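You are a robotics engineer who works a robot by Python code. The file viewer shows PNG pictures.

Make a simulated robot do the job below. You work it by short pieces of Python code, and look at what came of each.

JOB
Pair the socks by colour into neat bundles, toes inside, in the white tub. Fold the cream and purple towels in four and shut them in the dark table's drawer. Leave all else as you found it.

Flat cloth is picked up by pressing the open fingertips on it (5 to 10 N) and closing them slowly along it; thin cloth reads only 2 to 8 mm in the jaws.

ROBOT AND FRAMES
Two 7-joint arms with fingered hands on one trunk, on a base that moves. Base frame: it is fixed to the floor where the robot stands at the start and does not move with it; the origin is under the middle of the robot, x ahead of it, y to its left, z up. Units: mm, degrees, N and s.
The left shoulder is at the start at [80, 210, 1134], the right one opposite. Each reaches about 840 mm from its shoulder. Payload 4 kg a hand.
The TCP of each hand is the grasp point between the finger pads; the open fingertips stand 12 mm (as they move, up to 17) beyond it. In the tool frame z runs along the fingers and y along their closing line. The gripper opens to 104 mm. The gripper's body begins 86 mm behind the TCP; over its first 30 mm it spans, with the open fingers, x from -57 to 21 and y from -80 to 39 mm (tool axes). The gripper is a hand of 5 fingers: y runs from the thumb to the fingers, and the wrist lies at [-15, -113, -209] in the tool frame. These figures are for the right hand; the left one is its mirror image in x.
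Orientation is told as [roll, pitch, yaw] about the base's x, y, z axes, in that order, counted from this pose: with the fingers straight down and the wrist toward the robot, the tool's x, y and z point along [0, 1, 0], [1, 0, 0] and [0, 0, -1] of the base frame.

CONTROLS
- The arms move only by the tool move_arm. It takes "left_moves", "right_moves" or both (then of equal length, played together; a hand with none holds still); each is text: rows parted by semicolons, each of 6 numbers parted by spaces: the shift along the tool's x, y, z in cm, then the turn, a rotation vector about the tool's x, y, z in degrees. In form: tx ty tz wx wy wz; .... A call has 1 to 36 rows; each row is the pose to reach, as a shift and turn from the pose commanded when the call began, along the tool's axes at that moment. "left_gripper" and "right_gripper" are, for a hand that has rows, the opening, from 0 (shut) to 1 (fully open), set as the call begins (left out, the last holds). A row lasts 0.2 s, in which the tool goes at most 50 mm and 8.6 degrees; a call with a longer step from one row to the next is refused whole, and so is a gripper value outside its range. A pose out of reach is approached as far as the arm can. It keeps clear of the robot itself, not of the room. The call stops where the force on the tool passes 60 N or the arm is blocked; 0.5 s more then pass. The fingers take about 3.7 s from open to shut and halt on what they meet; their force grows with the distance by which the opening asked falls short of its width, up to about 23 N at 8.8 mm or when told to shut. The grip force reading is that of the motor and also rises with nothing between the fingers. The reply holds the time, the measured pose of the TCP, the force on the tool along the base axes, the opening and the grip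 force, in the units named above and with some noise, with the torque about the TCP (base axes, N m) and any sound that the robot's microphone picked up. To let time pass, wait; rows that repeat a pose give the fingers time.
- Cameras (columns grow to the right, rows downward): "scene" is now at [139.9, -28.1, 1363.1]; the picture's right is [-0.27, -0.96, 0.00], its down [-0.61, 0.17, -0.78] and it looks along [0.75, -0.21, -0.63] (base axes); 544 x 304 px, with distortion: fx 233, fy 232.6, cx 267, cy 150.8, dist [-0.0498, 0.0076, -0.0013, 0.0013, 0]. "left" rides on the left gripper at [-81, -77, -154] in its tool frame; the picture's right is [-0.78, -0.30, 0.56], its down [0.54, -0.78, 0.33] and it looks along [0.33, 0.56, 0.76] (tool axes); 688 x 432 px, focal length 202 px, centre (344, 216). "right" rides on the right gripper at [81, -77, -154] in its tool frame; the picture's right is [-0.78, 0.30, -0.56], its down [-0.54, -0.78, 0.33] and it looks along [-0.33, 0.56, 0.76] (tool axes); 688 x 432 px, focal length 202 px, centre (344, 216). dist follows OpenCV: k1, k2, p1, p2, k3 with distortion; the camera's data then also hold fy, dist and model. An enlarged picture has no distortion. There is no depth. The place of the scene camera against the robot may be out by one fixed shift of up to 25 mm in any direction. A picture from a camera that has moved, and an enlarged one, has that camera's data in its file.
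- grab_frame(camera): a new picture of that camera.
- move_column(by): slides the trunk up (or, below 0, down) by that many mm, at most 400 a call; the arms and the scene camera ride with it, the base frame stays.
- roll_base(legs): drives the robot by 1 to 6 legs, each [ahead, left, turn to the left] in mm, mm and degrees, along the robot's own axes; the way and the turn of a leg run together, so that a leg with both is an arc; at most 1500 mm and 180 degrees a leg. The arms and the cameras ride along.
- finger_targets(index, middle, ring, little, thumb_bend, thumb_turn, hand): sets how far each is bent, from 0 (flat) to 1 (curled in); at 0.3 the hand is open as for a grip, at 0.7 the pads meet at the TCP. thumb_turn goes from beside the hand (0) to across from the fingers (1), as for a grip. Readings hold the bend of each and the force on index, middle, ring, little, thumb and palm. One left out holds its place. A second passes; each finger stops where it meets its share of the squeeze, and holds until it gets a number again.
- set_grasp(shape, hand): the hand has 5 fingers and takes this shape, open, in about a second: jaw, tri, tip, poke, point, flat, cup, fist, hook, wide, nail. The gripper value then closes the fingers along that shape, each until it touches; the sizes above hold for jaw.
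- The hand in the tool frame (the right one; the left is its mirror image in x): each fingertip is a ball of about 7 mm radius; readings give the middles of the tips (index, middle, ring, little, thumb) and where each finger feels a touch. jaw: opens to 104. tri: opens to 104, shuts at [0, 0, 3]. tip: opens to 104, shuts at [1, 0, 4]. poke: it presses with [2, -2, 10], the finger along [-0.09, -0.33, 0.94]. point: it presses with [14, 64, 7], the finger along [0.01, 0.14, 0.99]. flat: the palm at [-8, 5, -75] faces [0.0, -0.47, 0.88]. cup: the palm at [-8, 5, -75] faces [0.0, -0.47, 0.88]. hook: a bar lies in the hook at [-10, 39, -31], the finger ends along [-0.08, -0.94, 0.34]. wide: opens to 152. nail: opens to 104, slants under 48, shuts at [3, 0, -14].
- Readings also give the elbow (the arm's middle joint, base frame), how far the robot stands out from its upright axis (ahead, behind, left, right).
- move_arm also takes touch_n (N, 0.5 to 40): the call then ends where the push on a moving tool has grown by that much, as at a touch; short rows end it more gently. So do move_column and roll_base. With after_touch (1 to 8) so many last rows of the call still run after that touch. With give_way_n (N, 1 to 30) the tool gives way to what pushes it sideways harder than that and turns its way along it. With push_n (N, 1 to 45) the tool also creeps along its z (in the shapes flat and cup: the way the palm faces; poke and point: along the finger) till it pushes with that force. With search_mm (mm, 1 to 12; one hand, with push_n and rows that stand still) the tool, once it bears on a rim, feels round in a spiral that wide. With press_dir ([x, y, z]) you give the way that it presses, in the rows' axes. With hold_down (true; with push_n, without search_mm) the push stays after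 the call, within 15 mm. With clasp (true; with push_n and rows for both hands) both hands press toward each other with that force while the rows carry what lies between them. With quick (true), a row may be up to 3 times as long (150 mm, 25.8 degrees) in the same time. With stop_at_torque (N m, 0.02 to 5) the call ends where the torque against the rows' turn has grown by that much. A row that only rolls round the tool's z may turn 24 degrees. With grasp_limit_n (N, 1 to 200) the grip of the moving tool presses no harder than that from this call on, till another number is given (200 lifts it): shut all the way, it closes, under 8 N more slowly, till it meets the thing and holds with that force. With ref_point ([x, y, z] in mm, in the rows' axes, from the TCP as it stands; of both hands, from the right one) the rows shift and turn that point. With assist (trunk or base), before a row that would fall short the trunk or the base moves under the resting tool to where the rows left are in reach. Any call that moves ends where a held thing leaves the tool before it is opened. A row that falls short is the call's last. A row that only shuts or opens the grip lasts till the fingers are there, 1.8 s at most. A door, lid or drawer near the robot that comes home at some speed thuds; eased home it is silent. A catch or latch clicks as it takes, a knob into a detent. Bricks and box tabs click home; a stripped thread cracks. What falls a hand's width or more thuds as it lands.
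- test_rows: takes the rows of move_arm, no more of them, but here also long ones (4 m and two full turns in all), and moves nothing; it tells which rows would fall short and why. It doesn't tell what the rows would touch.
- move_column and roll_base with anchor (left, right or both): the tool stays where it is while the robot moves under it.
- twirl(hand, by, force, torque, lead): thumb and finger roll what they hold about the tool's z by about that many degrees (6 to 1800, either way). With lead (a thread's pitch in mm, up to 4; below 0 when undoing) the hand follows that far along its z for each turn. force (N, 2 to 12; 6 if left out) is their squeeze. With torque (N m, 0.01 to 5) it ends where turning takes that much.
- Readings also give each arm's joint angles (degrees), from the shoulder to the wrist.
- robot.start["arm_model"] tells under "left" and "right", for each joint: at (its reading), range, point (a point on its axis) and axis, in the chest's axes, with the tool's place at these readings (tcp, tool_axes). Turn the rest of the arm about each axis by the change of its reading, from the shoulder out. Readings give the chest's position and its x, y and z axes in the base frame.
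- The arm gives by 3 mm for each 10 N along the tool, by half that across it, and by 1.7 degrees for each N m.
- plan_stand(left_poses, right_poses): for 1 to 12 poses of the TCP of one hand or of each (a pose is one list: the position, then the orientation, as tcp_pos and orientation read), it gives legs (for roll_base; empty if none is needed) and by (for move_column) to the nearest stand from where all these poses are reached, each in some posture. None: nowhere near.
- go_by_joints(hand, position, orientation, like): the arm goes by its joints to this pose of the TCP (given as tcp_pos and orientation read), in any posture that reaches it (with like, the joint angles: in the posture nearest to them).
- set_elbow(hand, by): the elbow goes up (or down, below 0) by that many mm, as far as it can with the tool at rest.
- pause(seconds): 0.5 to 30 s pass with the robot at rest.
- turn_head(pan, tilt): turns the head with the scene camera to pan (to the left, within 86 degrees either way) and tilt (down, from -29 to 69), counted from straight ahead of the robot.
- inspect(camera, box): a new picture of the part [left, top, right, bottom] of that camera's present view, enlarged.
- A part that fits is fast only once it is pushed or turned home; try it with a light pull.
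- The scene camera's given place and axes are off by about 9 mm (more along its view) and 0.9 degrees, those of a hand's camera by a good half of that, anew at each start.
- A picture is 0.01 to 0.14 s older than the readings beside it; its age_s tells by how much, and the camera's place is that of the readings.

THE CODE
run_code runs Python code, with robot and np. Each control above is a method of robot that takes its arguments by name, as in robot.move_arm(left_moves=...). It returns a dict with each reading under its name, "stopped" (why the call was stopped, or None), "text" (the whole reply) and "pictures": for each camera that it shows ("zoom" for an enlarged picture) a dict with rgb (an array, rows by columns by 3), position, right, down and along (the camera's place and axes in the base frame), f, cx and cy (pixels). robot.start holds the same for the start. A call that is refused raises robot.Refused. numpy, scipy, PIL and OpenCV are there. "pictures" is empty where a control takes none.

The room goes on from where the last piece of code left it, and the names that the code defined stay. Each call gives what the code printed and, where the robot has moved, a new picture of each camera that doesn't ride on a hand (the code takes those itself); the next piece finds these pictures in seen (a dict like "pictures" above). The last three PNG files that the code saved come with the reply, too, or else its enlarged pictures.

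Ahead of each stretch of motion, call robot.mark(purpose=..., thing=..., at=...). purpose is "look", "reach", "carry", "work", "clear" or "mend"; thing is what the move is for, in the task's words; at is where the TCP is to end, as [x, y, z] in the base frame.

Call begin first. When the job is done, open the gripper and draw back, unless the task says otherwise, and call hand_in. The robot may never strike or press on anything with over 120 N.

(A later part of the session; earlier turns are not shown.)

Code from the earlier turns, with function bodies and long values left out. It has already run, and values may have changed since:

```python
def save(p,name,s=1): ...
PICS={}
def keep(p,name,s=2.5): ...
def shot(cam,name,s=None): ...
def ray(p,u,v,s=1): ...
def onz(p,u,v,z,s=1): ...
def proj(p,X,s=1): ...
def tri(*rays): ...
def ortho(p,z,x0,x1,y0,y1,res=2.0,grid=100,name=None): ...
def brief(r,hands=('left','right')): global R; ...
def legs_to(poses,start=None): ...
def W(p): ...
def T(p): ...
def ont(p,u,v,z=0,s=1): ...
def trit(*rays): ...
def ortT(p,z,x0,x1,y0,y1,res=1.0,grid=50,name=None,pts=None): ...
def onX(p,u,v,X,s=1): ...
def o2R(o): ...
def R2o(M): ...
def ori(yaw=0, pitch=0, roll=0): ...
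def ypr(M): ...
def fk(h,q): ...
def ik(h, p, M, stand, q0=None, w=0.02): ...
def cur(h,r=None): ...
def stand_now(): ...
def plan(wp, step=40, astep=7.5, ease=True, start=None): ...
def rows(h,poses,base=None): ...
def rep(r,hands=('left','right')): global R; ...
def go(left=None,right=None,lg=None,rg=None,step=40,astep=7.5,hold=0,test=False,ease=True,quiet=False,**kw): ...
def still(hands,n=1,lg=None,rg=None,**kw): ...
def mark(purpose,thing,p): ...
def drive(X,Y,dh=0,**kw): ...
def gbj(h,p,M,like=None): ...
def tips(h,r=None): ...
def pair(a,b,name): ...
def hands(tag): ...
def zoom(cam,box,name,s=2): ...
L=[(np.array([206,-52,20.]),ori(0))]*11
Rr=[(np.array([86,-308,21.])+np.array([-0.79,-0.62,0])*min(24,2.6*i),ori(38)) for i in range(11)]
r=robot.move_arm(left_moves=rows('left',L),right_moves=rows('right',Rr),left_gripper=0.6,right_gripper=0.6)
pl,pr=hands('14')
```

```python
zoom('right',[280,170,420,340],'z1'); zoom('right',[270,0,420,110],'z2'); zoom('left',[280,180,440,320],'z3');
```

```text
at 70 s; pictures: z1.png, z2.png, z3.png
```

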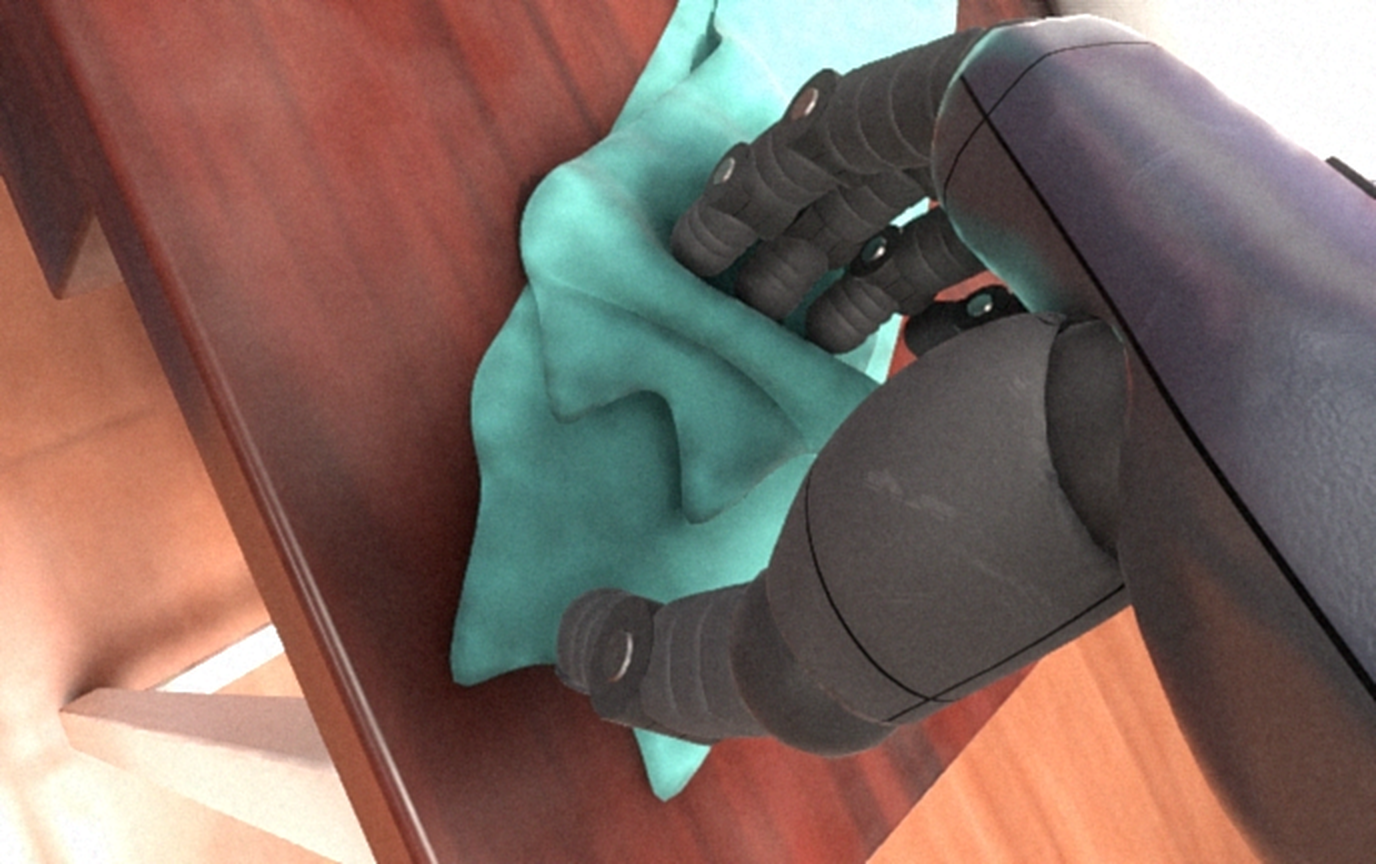

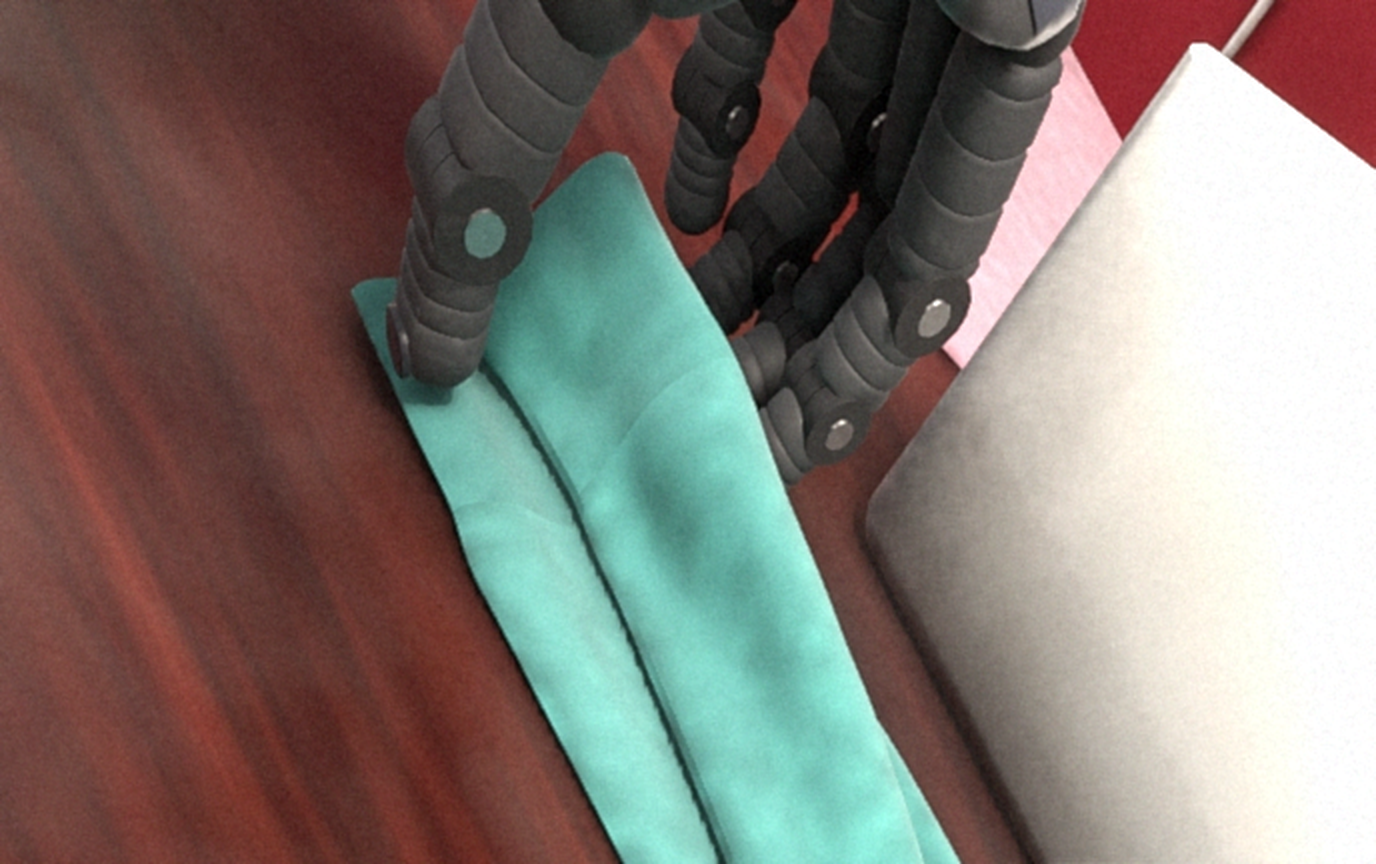

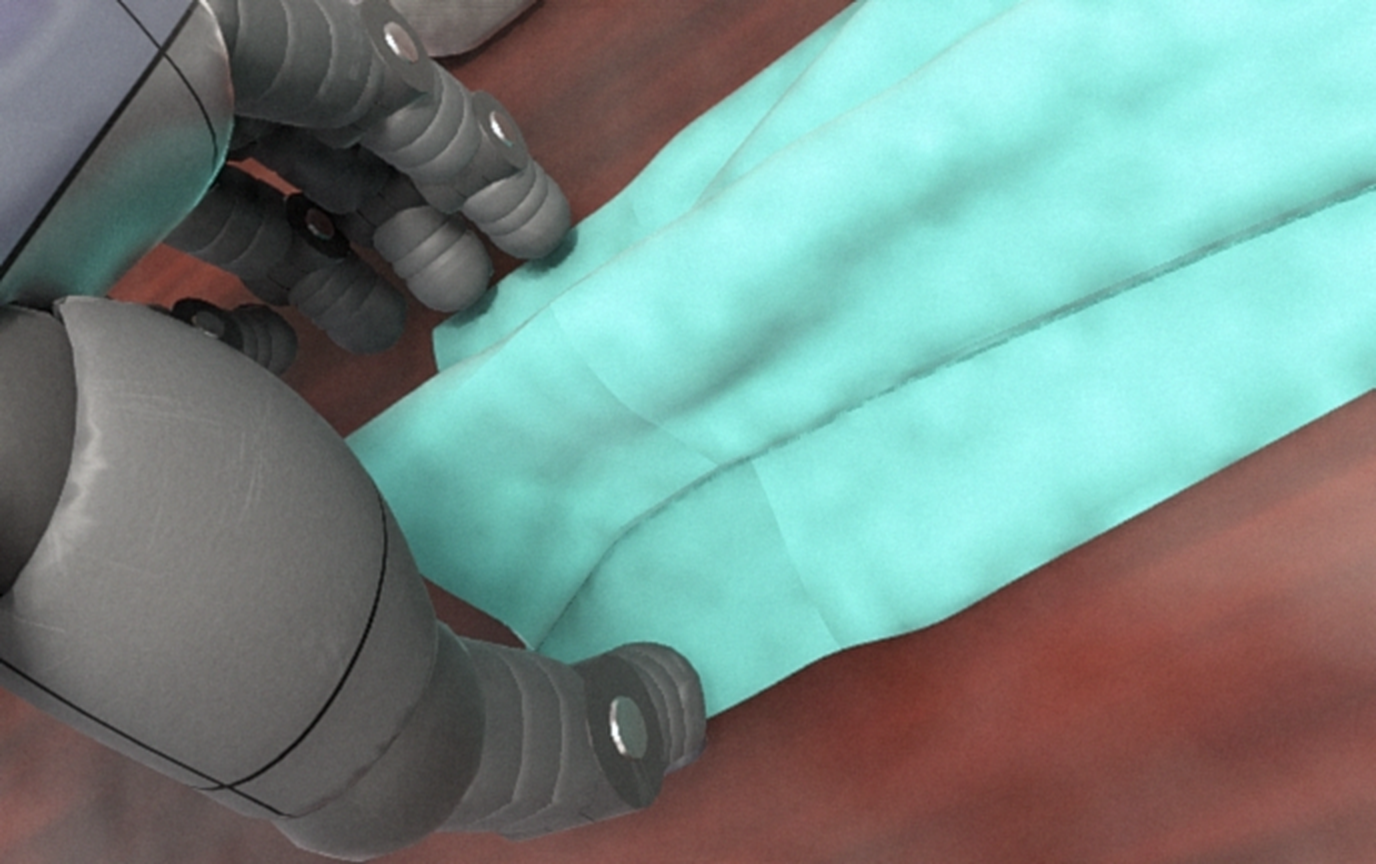

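```python
mark('work','teal socks',(216,-50,17))
go(left=[((208,-51,52),ori(0)),((216,-50,62),None)],lg=0.18,step=14,hold=2)
go(left=[((216,-50,21),ori(0))],right=[((64,-325,17),ori(38))],step=14)
still(['left','right'],n=5,push_n=6)
print(tips('left'),tips('right'))
pl,pr=hands('15')
zoom('right',[270,0,420,110],'z2'); zoom('left',[280,180,440,320],'z3');
```

```text
t 71.3 stopped: None stand [-275.5   20.7  439.7    0.1]
  left [215.8 -50.2  62.2] ypr [-0.1 -0.1 -0.1] F [ 0.   0.1 -0.8] w 18.3 gf 0.0 ff [0.1, 0.0, 0.0, 0.0, 0.1, 0.0] 
      q [-32.6, 27.8, -13.3, 80.0, -19.5, -80.4, 44.3] elb [-93. 170. 165.]
  >> left joints allow a turn about the tool's z of: [150.0, -100.0]
t 73.2 stopped: None stand [-275.6   20.8  439.7    0.1]
  left [216.4 -49.7  21.3] ypr [-0.1 -0.  -0.1] F [ 0.   1.9 -0.6] w 18.3 gf 0.1 ff [0.1, 0.0, 0.0, 0.0, 0.0, 0.0] 
      q [-32.5, 25.4, -13.5, 75.1, -20.6, -73.6, 47.1] elb [-102.  177.  160.]
  right [  64.5 -325.1   17. ] ypr [38.1 -0.1 -0.1] F [ 0.9 -0.4  1.1] w 62.8 gf 0.0 ff [0.1, 0.0, 0.0, 0.0, 0.0, 0.0] 
      q [36.4, 2.9, 14.9, 100.4, 36.8, -100.0, -81.5] elb [-198. -182.  139.]
  >> left joints allow a turn about the tool's z of: [140.0, -90.0] | right joints allow a turn about the tool's z of: [150.0, -30.0]
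t 75.0 stopped: None stand [-276.6   21.3  439.7    0.1]
  left [216.  -49.8  14.9] ypr [-0.1 -0.  -0.2] F [-1.5  0.8  5.1] w 19.1 gf 0.3 ff [0.0, 0.1, 0.0, 0.0, 0.0, 0.1] 
      q [-32.5, 25.2, -13.6, 74.1, -20.7, -72.4, 47.6] elb [-104.  177.  160.]
  right [  64.9 -325.2   15.7] ypr [38.1  0.4 -0.3] F [1.6 0.3 5.3] w 62.0 gf 0.0 ff [0.1, 0.0, 0.0, 0.0, 0.0, 0.0] 
      q [36.6, 2.9, 15.0, 99.9, 37.3, -99.6, -82.1] elb [-198. -181.  139.]
  >> left joints allow a turn about the tool's z of: [140.0, -80.0] | right joints allow a turn about the tool's z of: [150.0, -30.0]
[[232.2 -56.5  11.6]
 [232.8 -38.9  11.2]
 [232.6 -23.3  14.8]
 [235.3  -6.6  27. ]
 [198.3 -50.1  11.8]] [[  91.2 -296.7   11.6]
 [ 102.  -310.6   11.9]
 [ 111.9 -324.3   15.5]
 [ 124.1 -334.4   28.8]
 [  33.2 -349.3   12.4]]
at 76 s; pictures: scene, h15.png, z2.png, z3.png
```

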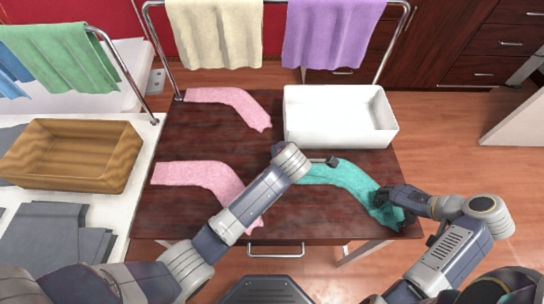

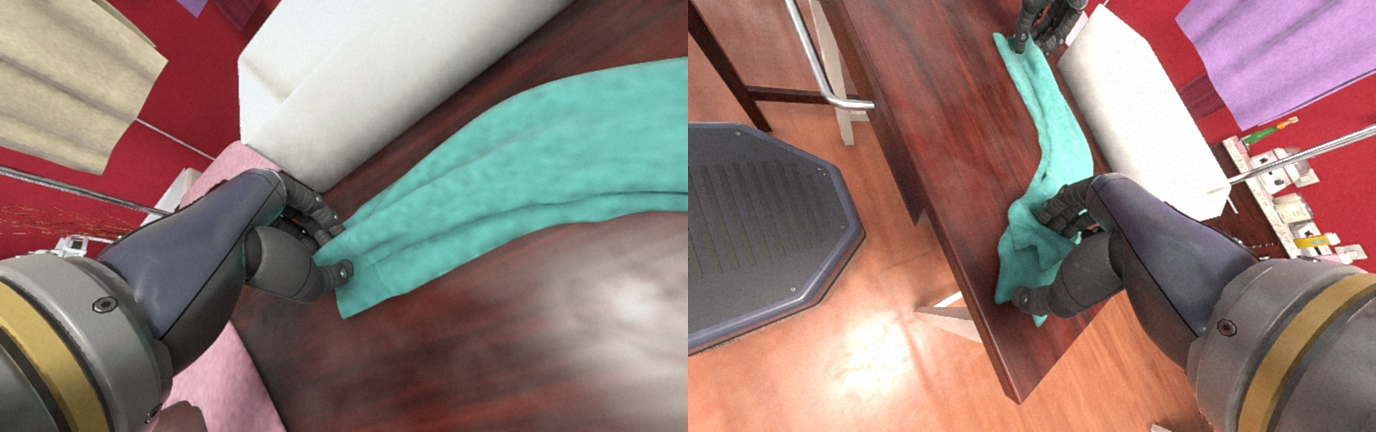

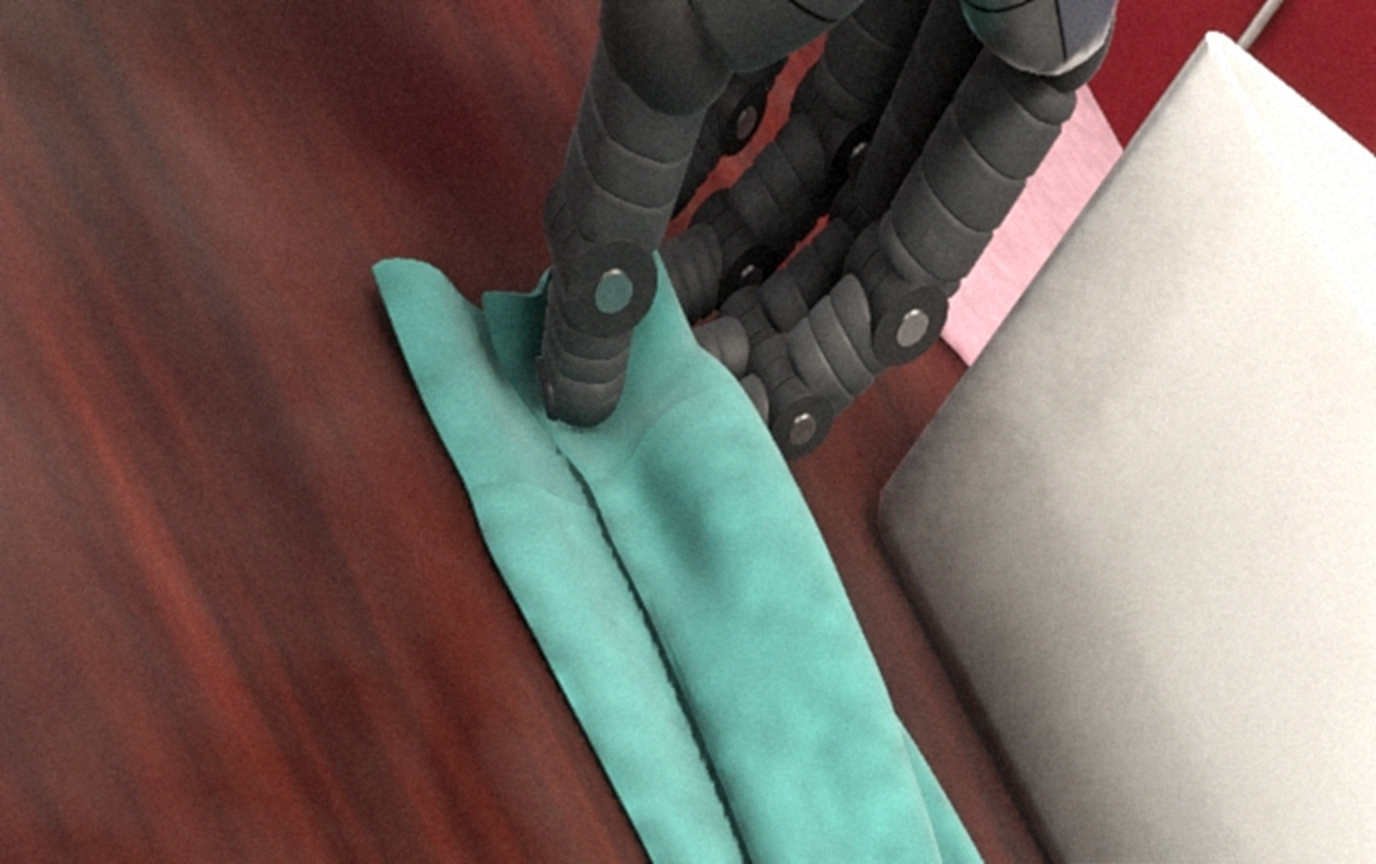

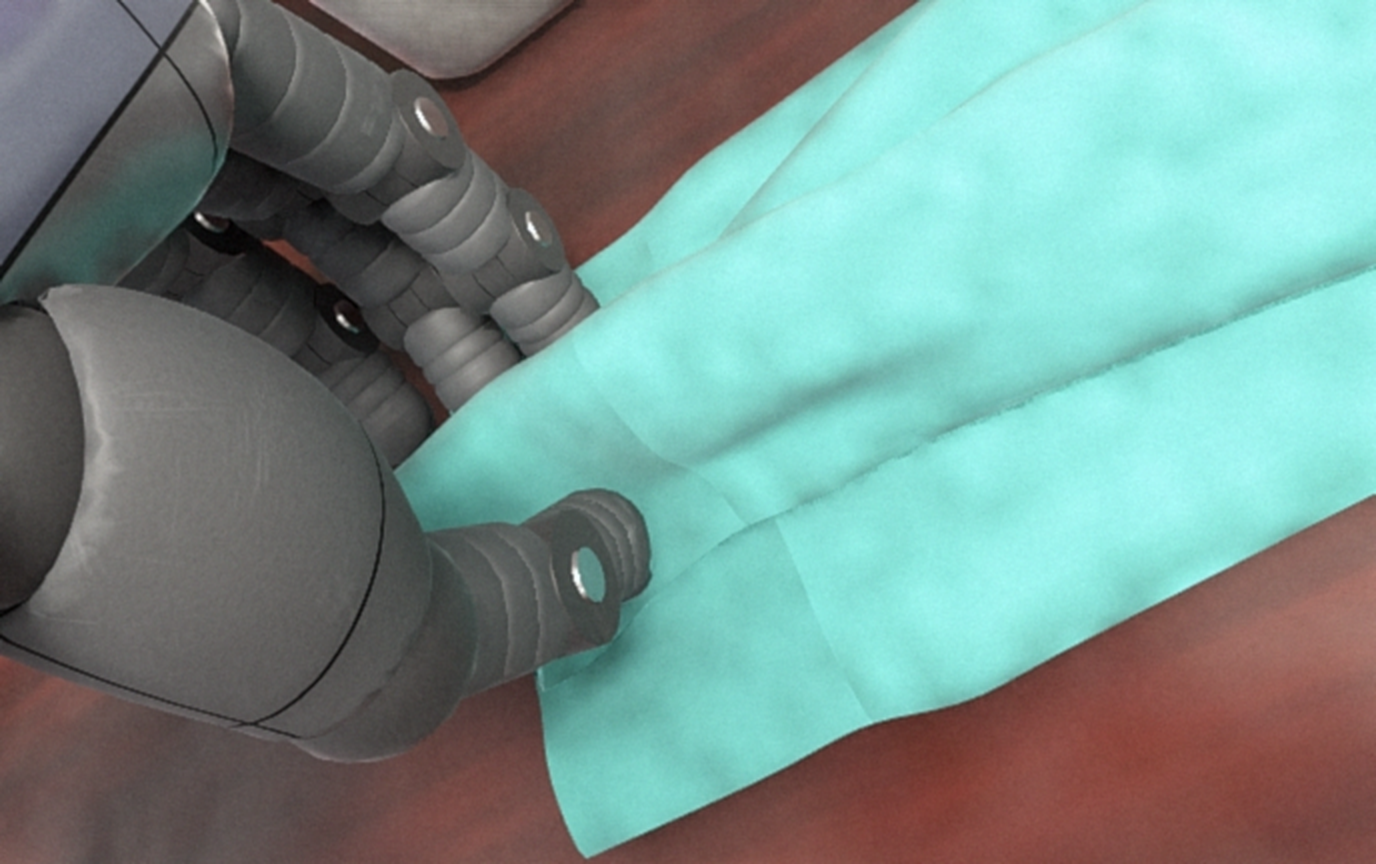

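```python
pL,ML=cur('left'); pR,MR=cur('right'); print(pL,pR,R['time'])
mark('work','teal socks',pR+np.array([0.79,0.62,0])*28)
N=12
L=[(pL+np.array([-10*min(1,(i+1)/8),0,0]),ML) for i in range(N)]
Rr=[(pR+np.array([0.79,0.62,0])*28*min(1,(i+1)/10),MR) for i in range(N)]
r=robot.move_arm(left_moves=rows('left',L),right_moves=rows('right',Rr),left_gripper=0.55,right_gripper=0,push_n=6); rep(r)
pl,pr=hands('16')
zoom('right',[270,0,420,110],'z2'); zoom('right',[280,170,420,340],'z1');
```

```text
[216.  -49.8  14.9] [  64.9 -325.2   15.7] 75.0
t 78.6 stopped: None stand [-276.8   21.7  439.7    0.1]
  left [205.8 -49.8  14.5] ypr [-0.1 -0.3 -0.2] F [-1.8 -0.5  6.7] w 55.8 gf 0.0 ff [0.1, 0.0, 0.1, 0.0, 0.1, 0.0] 
      q [-33.0, 24.0, -13.8, 75.7, -21.0, -73.4, 48.1] elb [-108.  180.  158.]
  right [  87.1 -307.4   16.9] ypr [38.1  0.2 -0.3] F [1.4 0.9 6.3] w 0.0 gf 15.9 ff [0.0, 0.0, 0.0, 0.0, 0.0, 0.1] 
      q [33.3, 3.3, 12.3, 99.7, 36.5, -96.3, -77.4] elb [-197. -183.  139.]
  >> left joints allow a turn about the tool's z of: [140.0, -90.0] | right joints allow a turn about the tool's z of: [150.0, -40.0]
at 79 s; pictures: scene, h16.png, z2.png, z1.png
```

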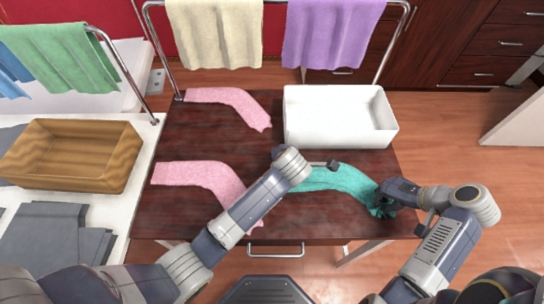

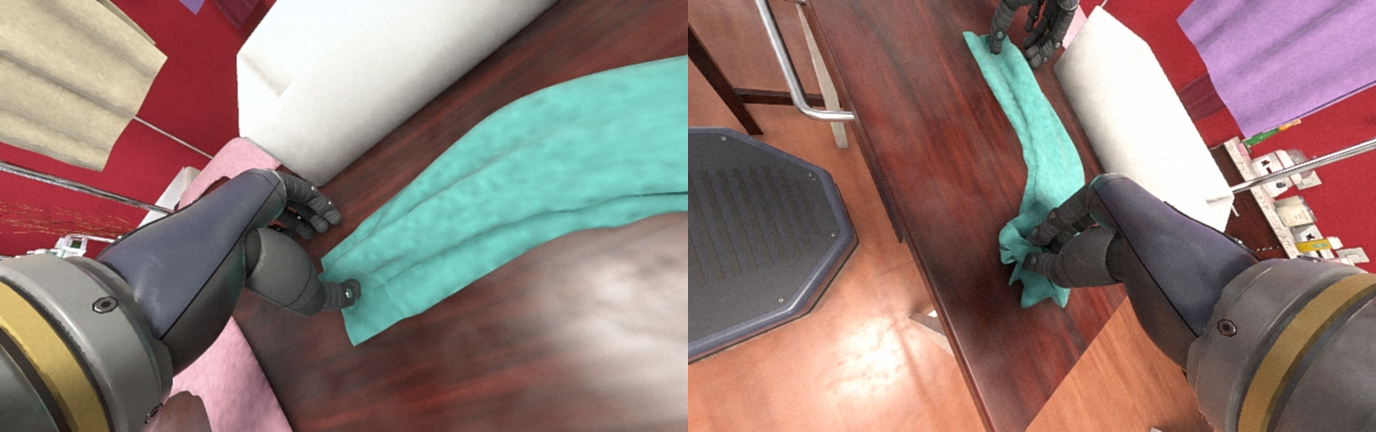

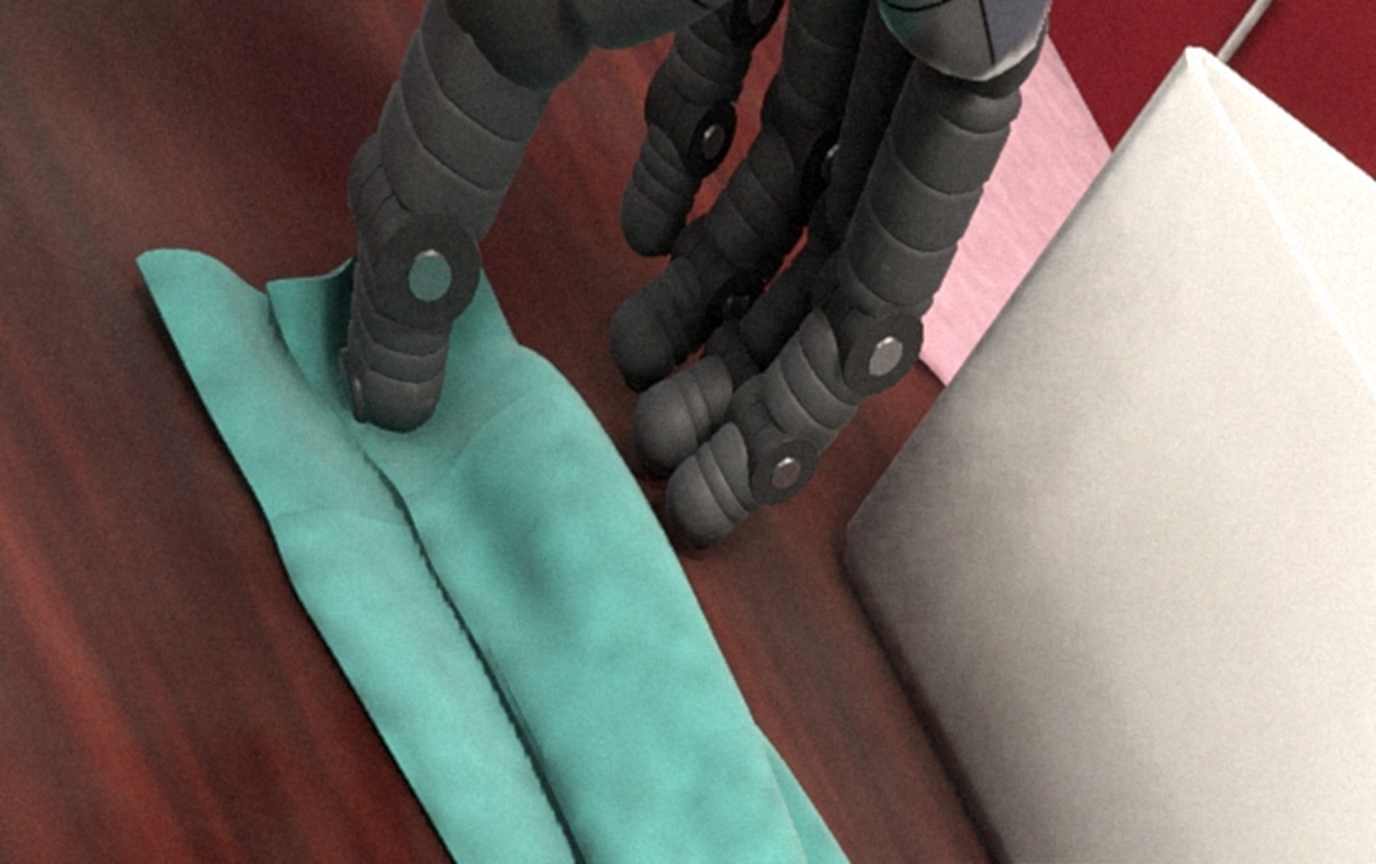

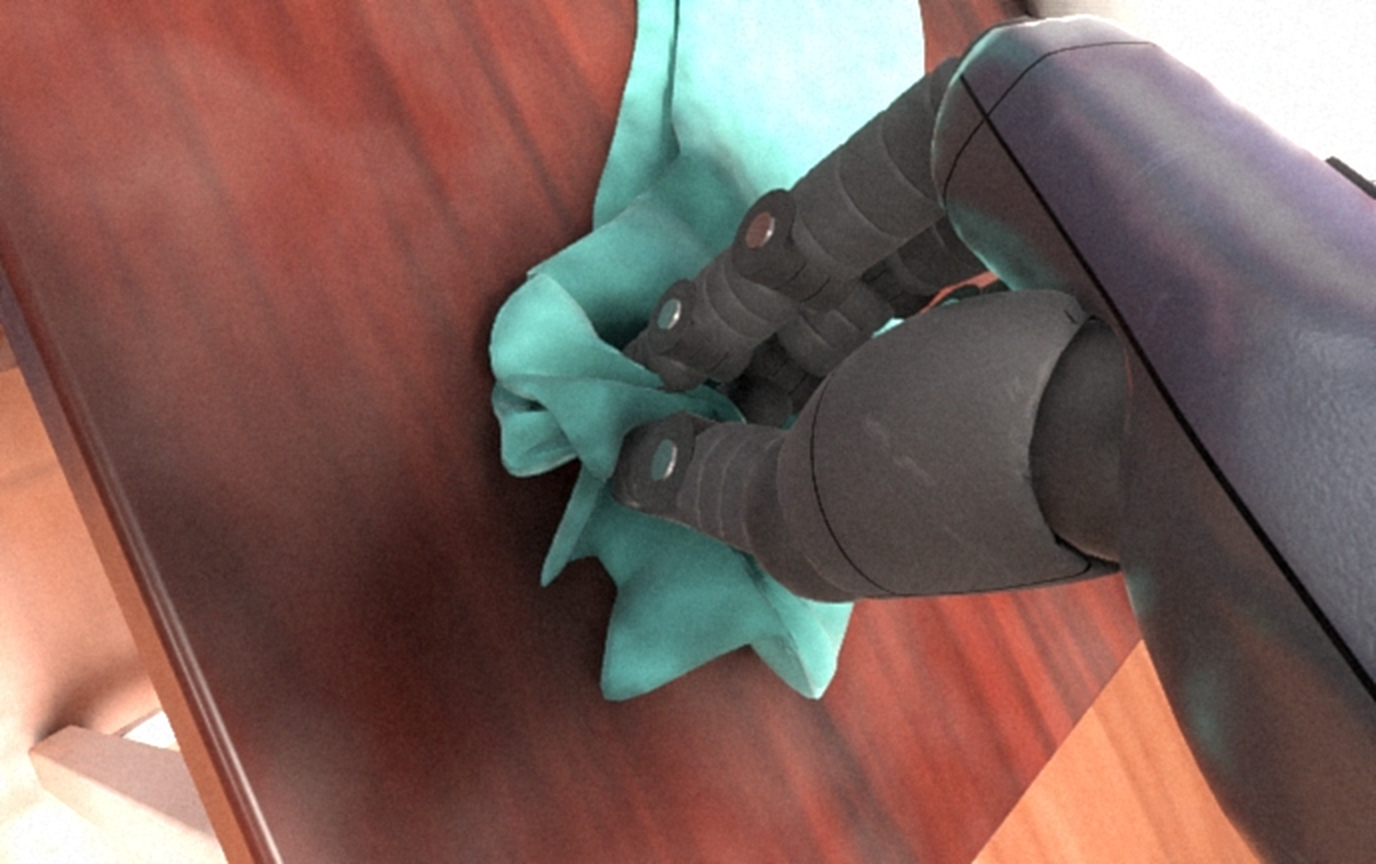

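```python
mark('work','teal socks',(140,-262,85))
go(left=[((204,-45,55),ori(-8)),((195,-5,95),ori(-45)),((185,45,110),ori(-85))],right=[((93,-302,42),ori(38)),((112,-287,70),ori(42)),((138,-264,86),ori(50))],step=30,lg=0.45)
pl,pr=hands('17'); p=shot('scene','s17')
zoom('left',[380,120,640,330],'z1');
```

```text
t 82.4 stopped: None stand [-275.    21.2  439.7    0.1]
  left [184.2  44.6 107.2] ypr [-84.9  -0.2   0.6] F [-0.4  1.5 -0.3] w 46.8 gf 0.0 ff [0.0, 0.1, 0.0, 0.0, 0.0, 0.0] 
      q [-3.7, 29.6, -10.3, 86.7, 40.2, -99.0, -59.5] elb [-68. 228. 169.]
  right [ 137.7 -264.4   82.3] ypr [49.6  0.1  0.4] F [0.  0.2 0. ] w 0.0 gf 23.3 ff [0.0, 0.0, 0.1, 0.0, 0.0, 0.0] 
      q [27.2, 15.3, 6.8, 100.3, 36.9, -106.8, -69.3] elb [-142. -213.  145.]
  >> left joints allow a turn about the tool's z of: [140.0, -250.0] | right joints allow a turn about the tool's z of: [140.0, -160.0]
at 86 s; pictures: scene, h17.png, s17.png, z1.png
```

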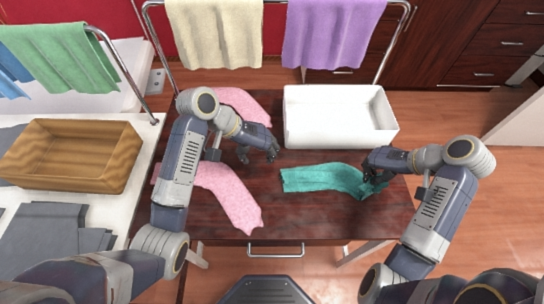

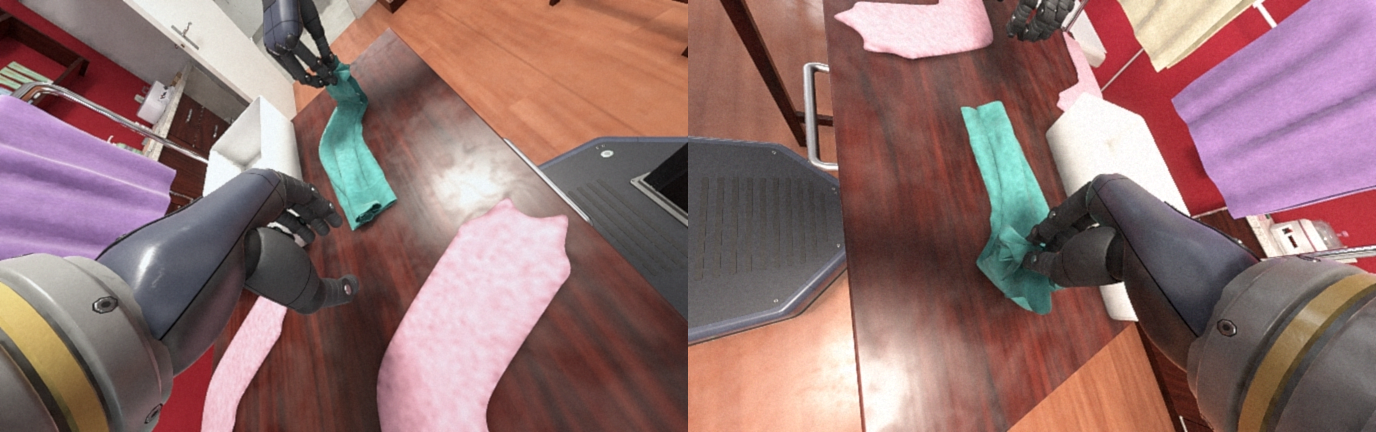

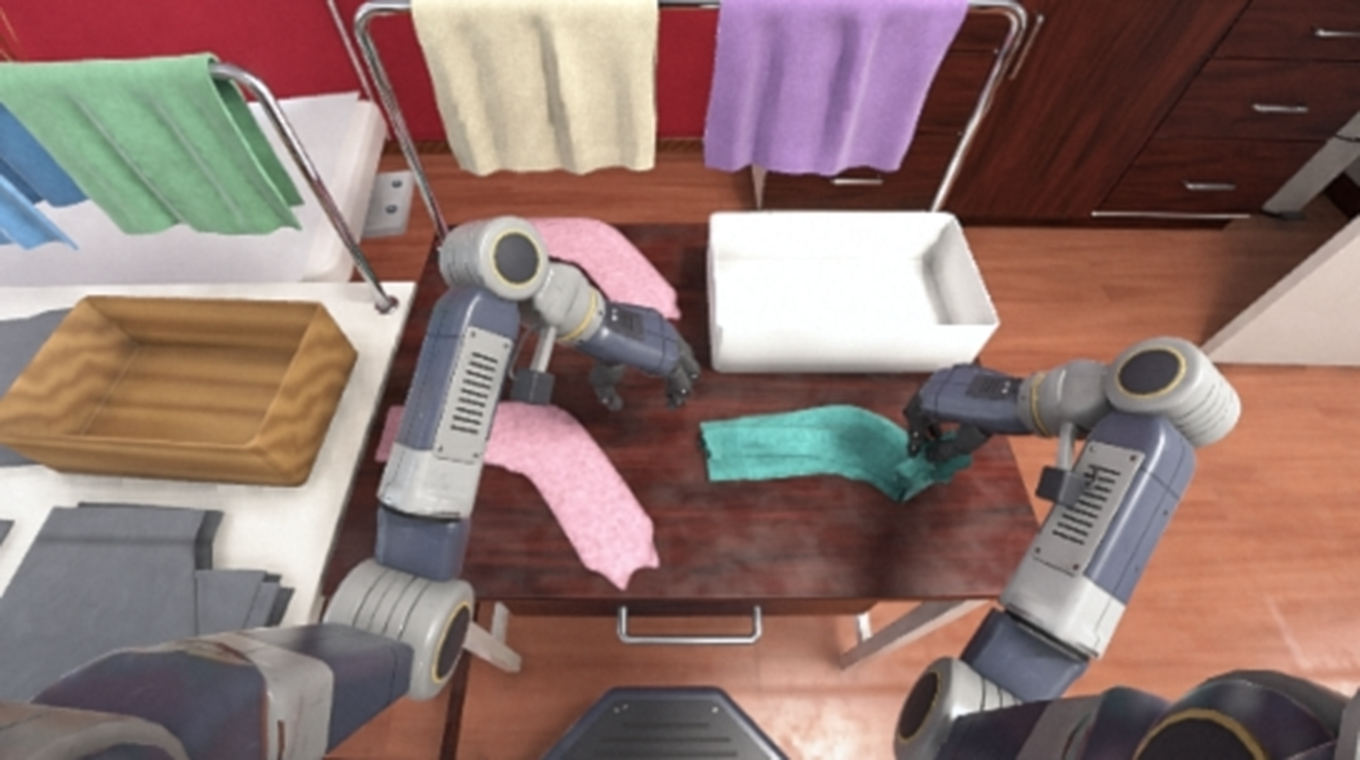

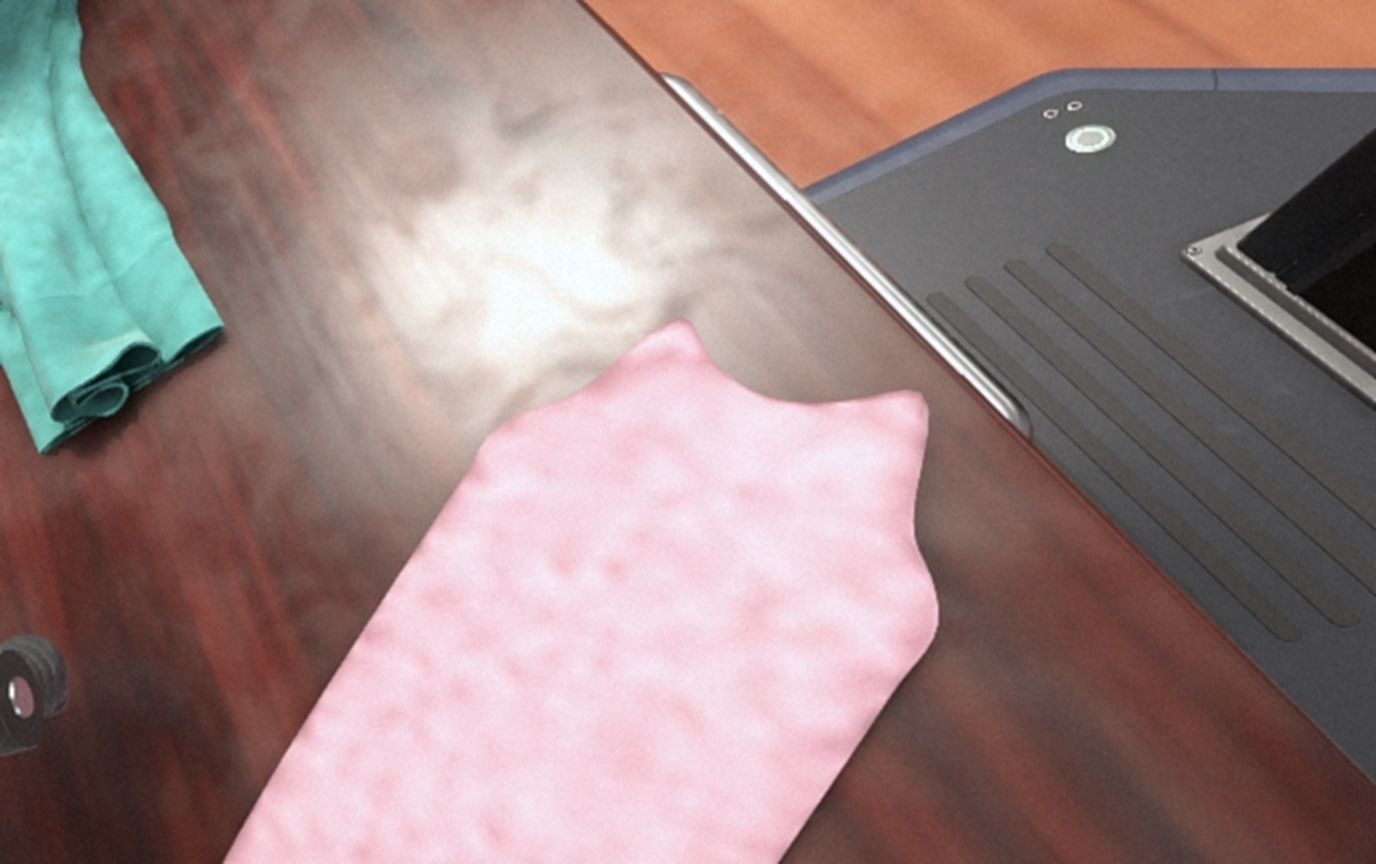

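```python
zoom('left',[270,30,420,240],'z1',1.6)
z=zoom('scene',[265,140,405,215],'z2',2)
pair(ortT(z,5,40,320,-360,20,0.55),ortT(PICS['l17'],5,40,320,-360,20,0.55),'o1.png')
go(right=[((165,-225,85),ori(62)),((188,-180,62),ori(78)),((192,-160,45),ori(82))],test=True);
```

```text
7 rows: every row is in reach
right fingertips at the last pose, as now bent (base frame): [[895.0, 94.0, 839.0], [875.0, 98.0, 840.0], [860.0, 104.0, 844.0], [845.0, 102.0, 856.0], [889.0, 110.0, 840.0]]
at 89 s; pictures: scene, z1.png, z2.png, o1.png
```

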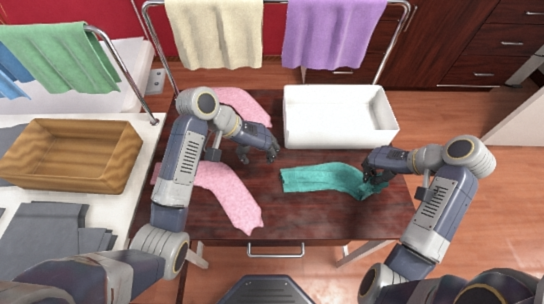

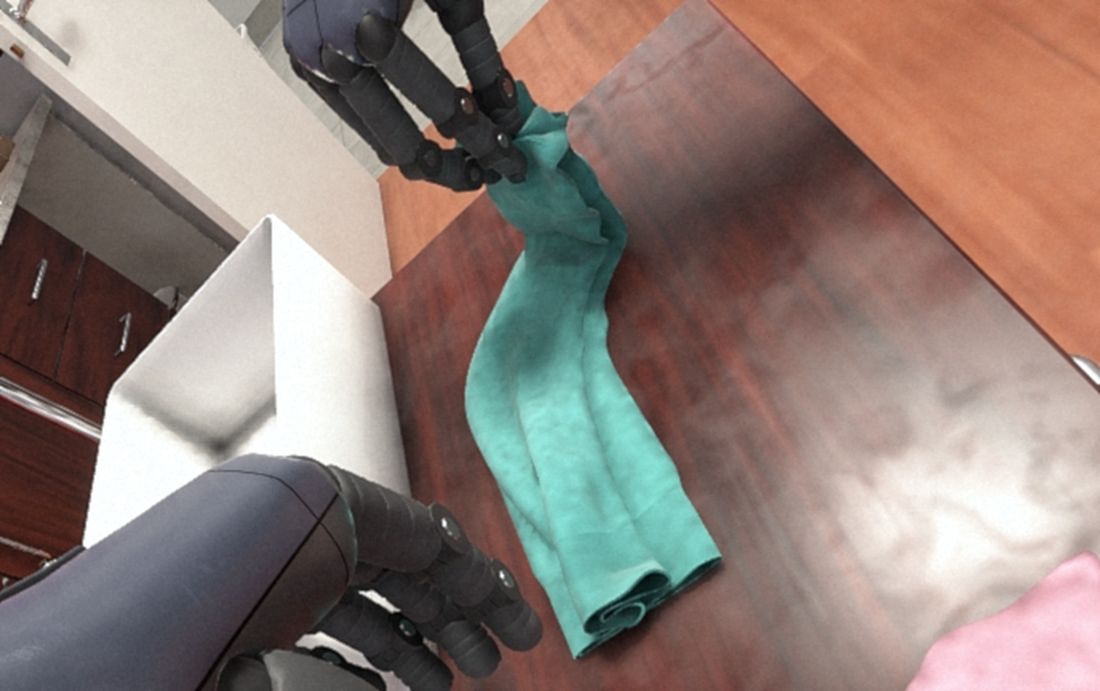

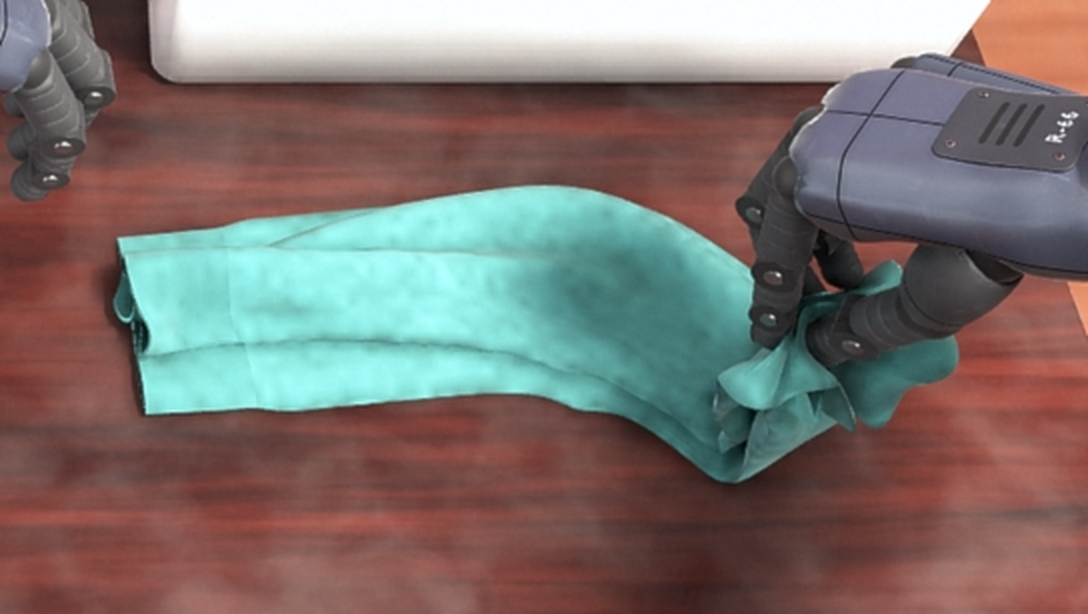

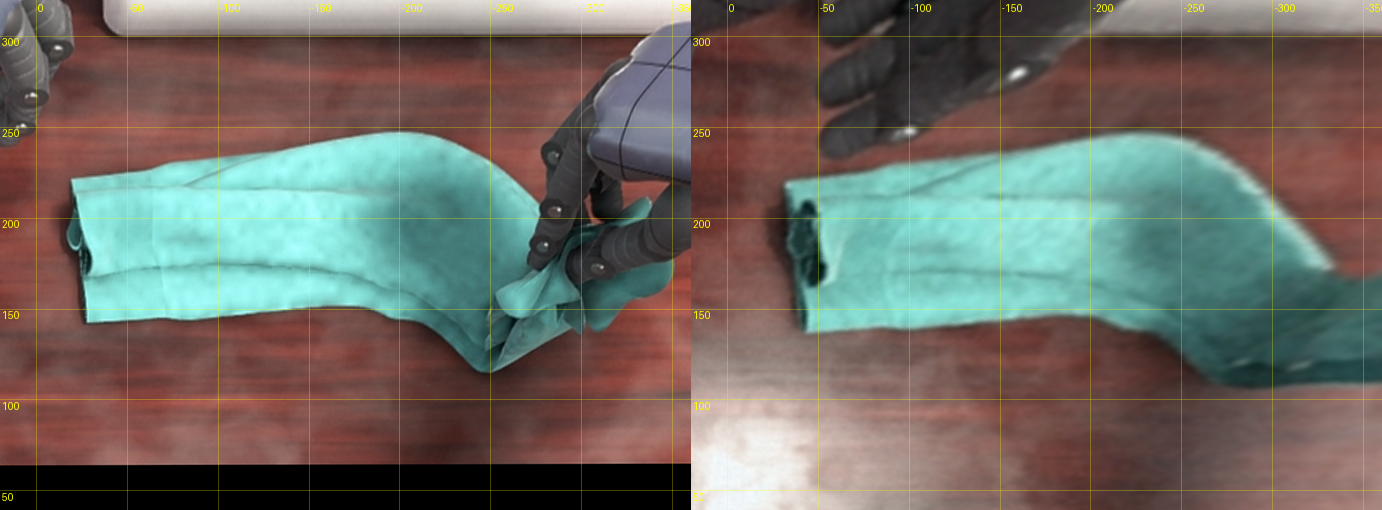

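```python
mark('work','teal socks',(194,-160,42))
go(right=[((166,-226,92),ori(62)),((189,-182,70),ori(78)),((194,-160,42),ori(83))],step=20)
pl,pr=hands('18')
zoom('left',[270,60,420,240],'z1',1.6)
z=zoom('scene',[265,140,405,215],'z2',2)
```

```text
t 91.2 stopped: None stand [-274.7   21.5  439.7    0.1]
  right [ 193.5 -159.9   41.3] ypr [83.2 -0.2  0. ] F [ 0.7 -0.1  0.6] w 0.0 gf 22.4 ff [0.0, 0.0, 0.0, 0.0, 0.1, 0.1] 
      q [15.7, 25.8, -4.4, 78.2, 39.9, -103.5, -84.9] elb [ -89. -219.  161.]
  >> right joints allow a turn about the tool's z of: [270.0, -120.0]
at 91 s; pictures: scene, h18.png, z1.png, z2.png
```

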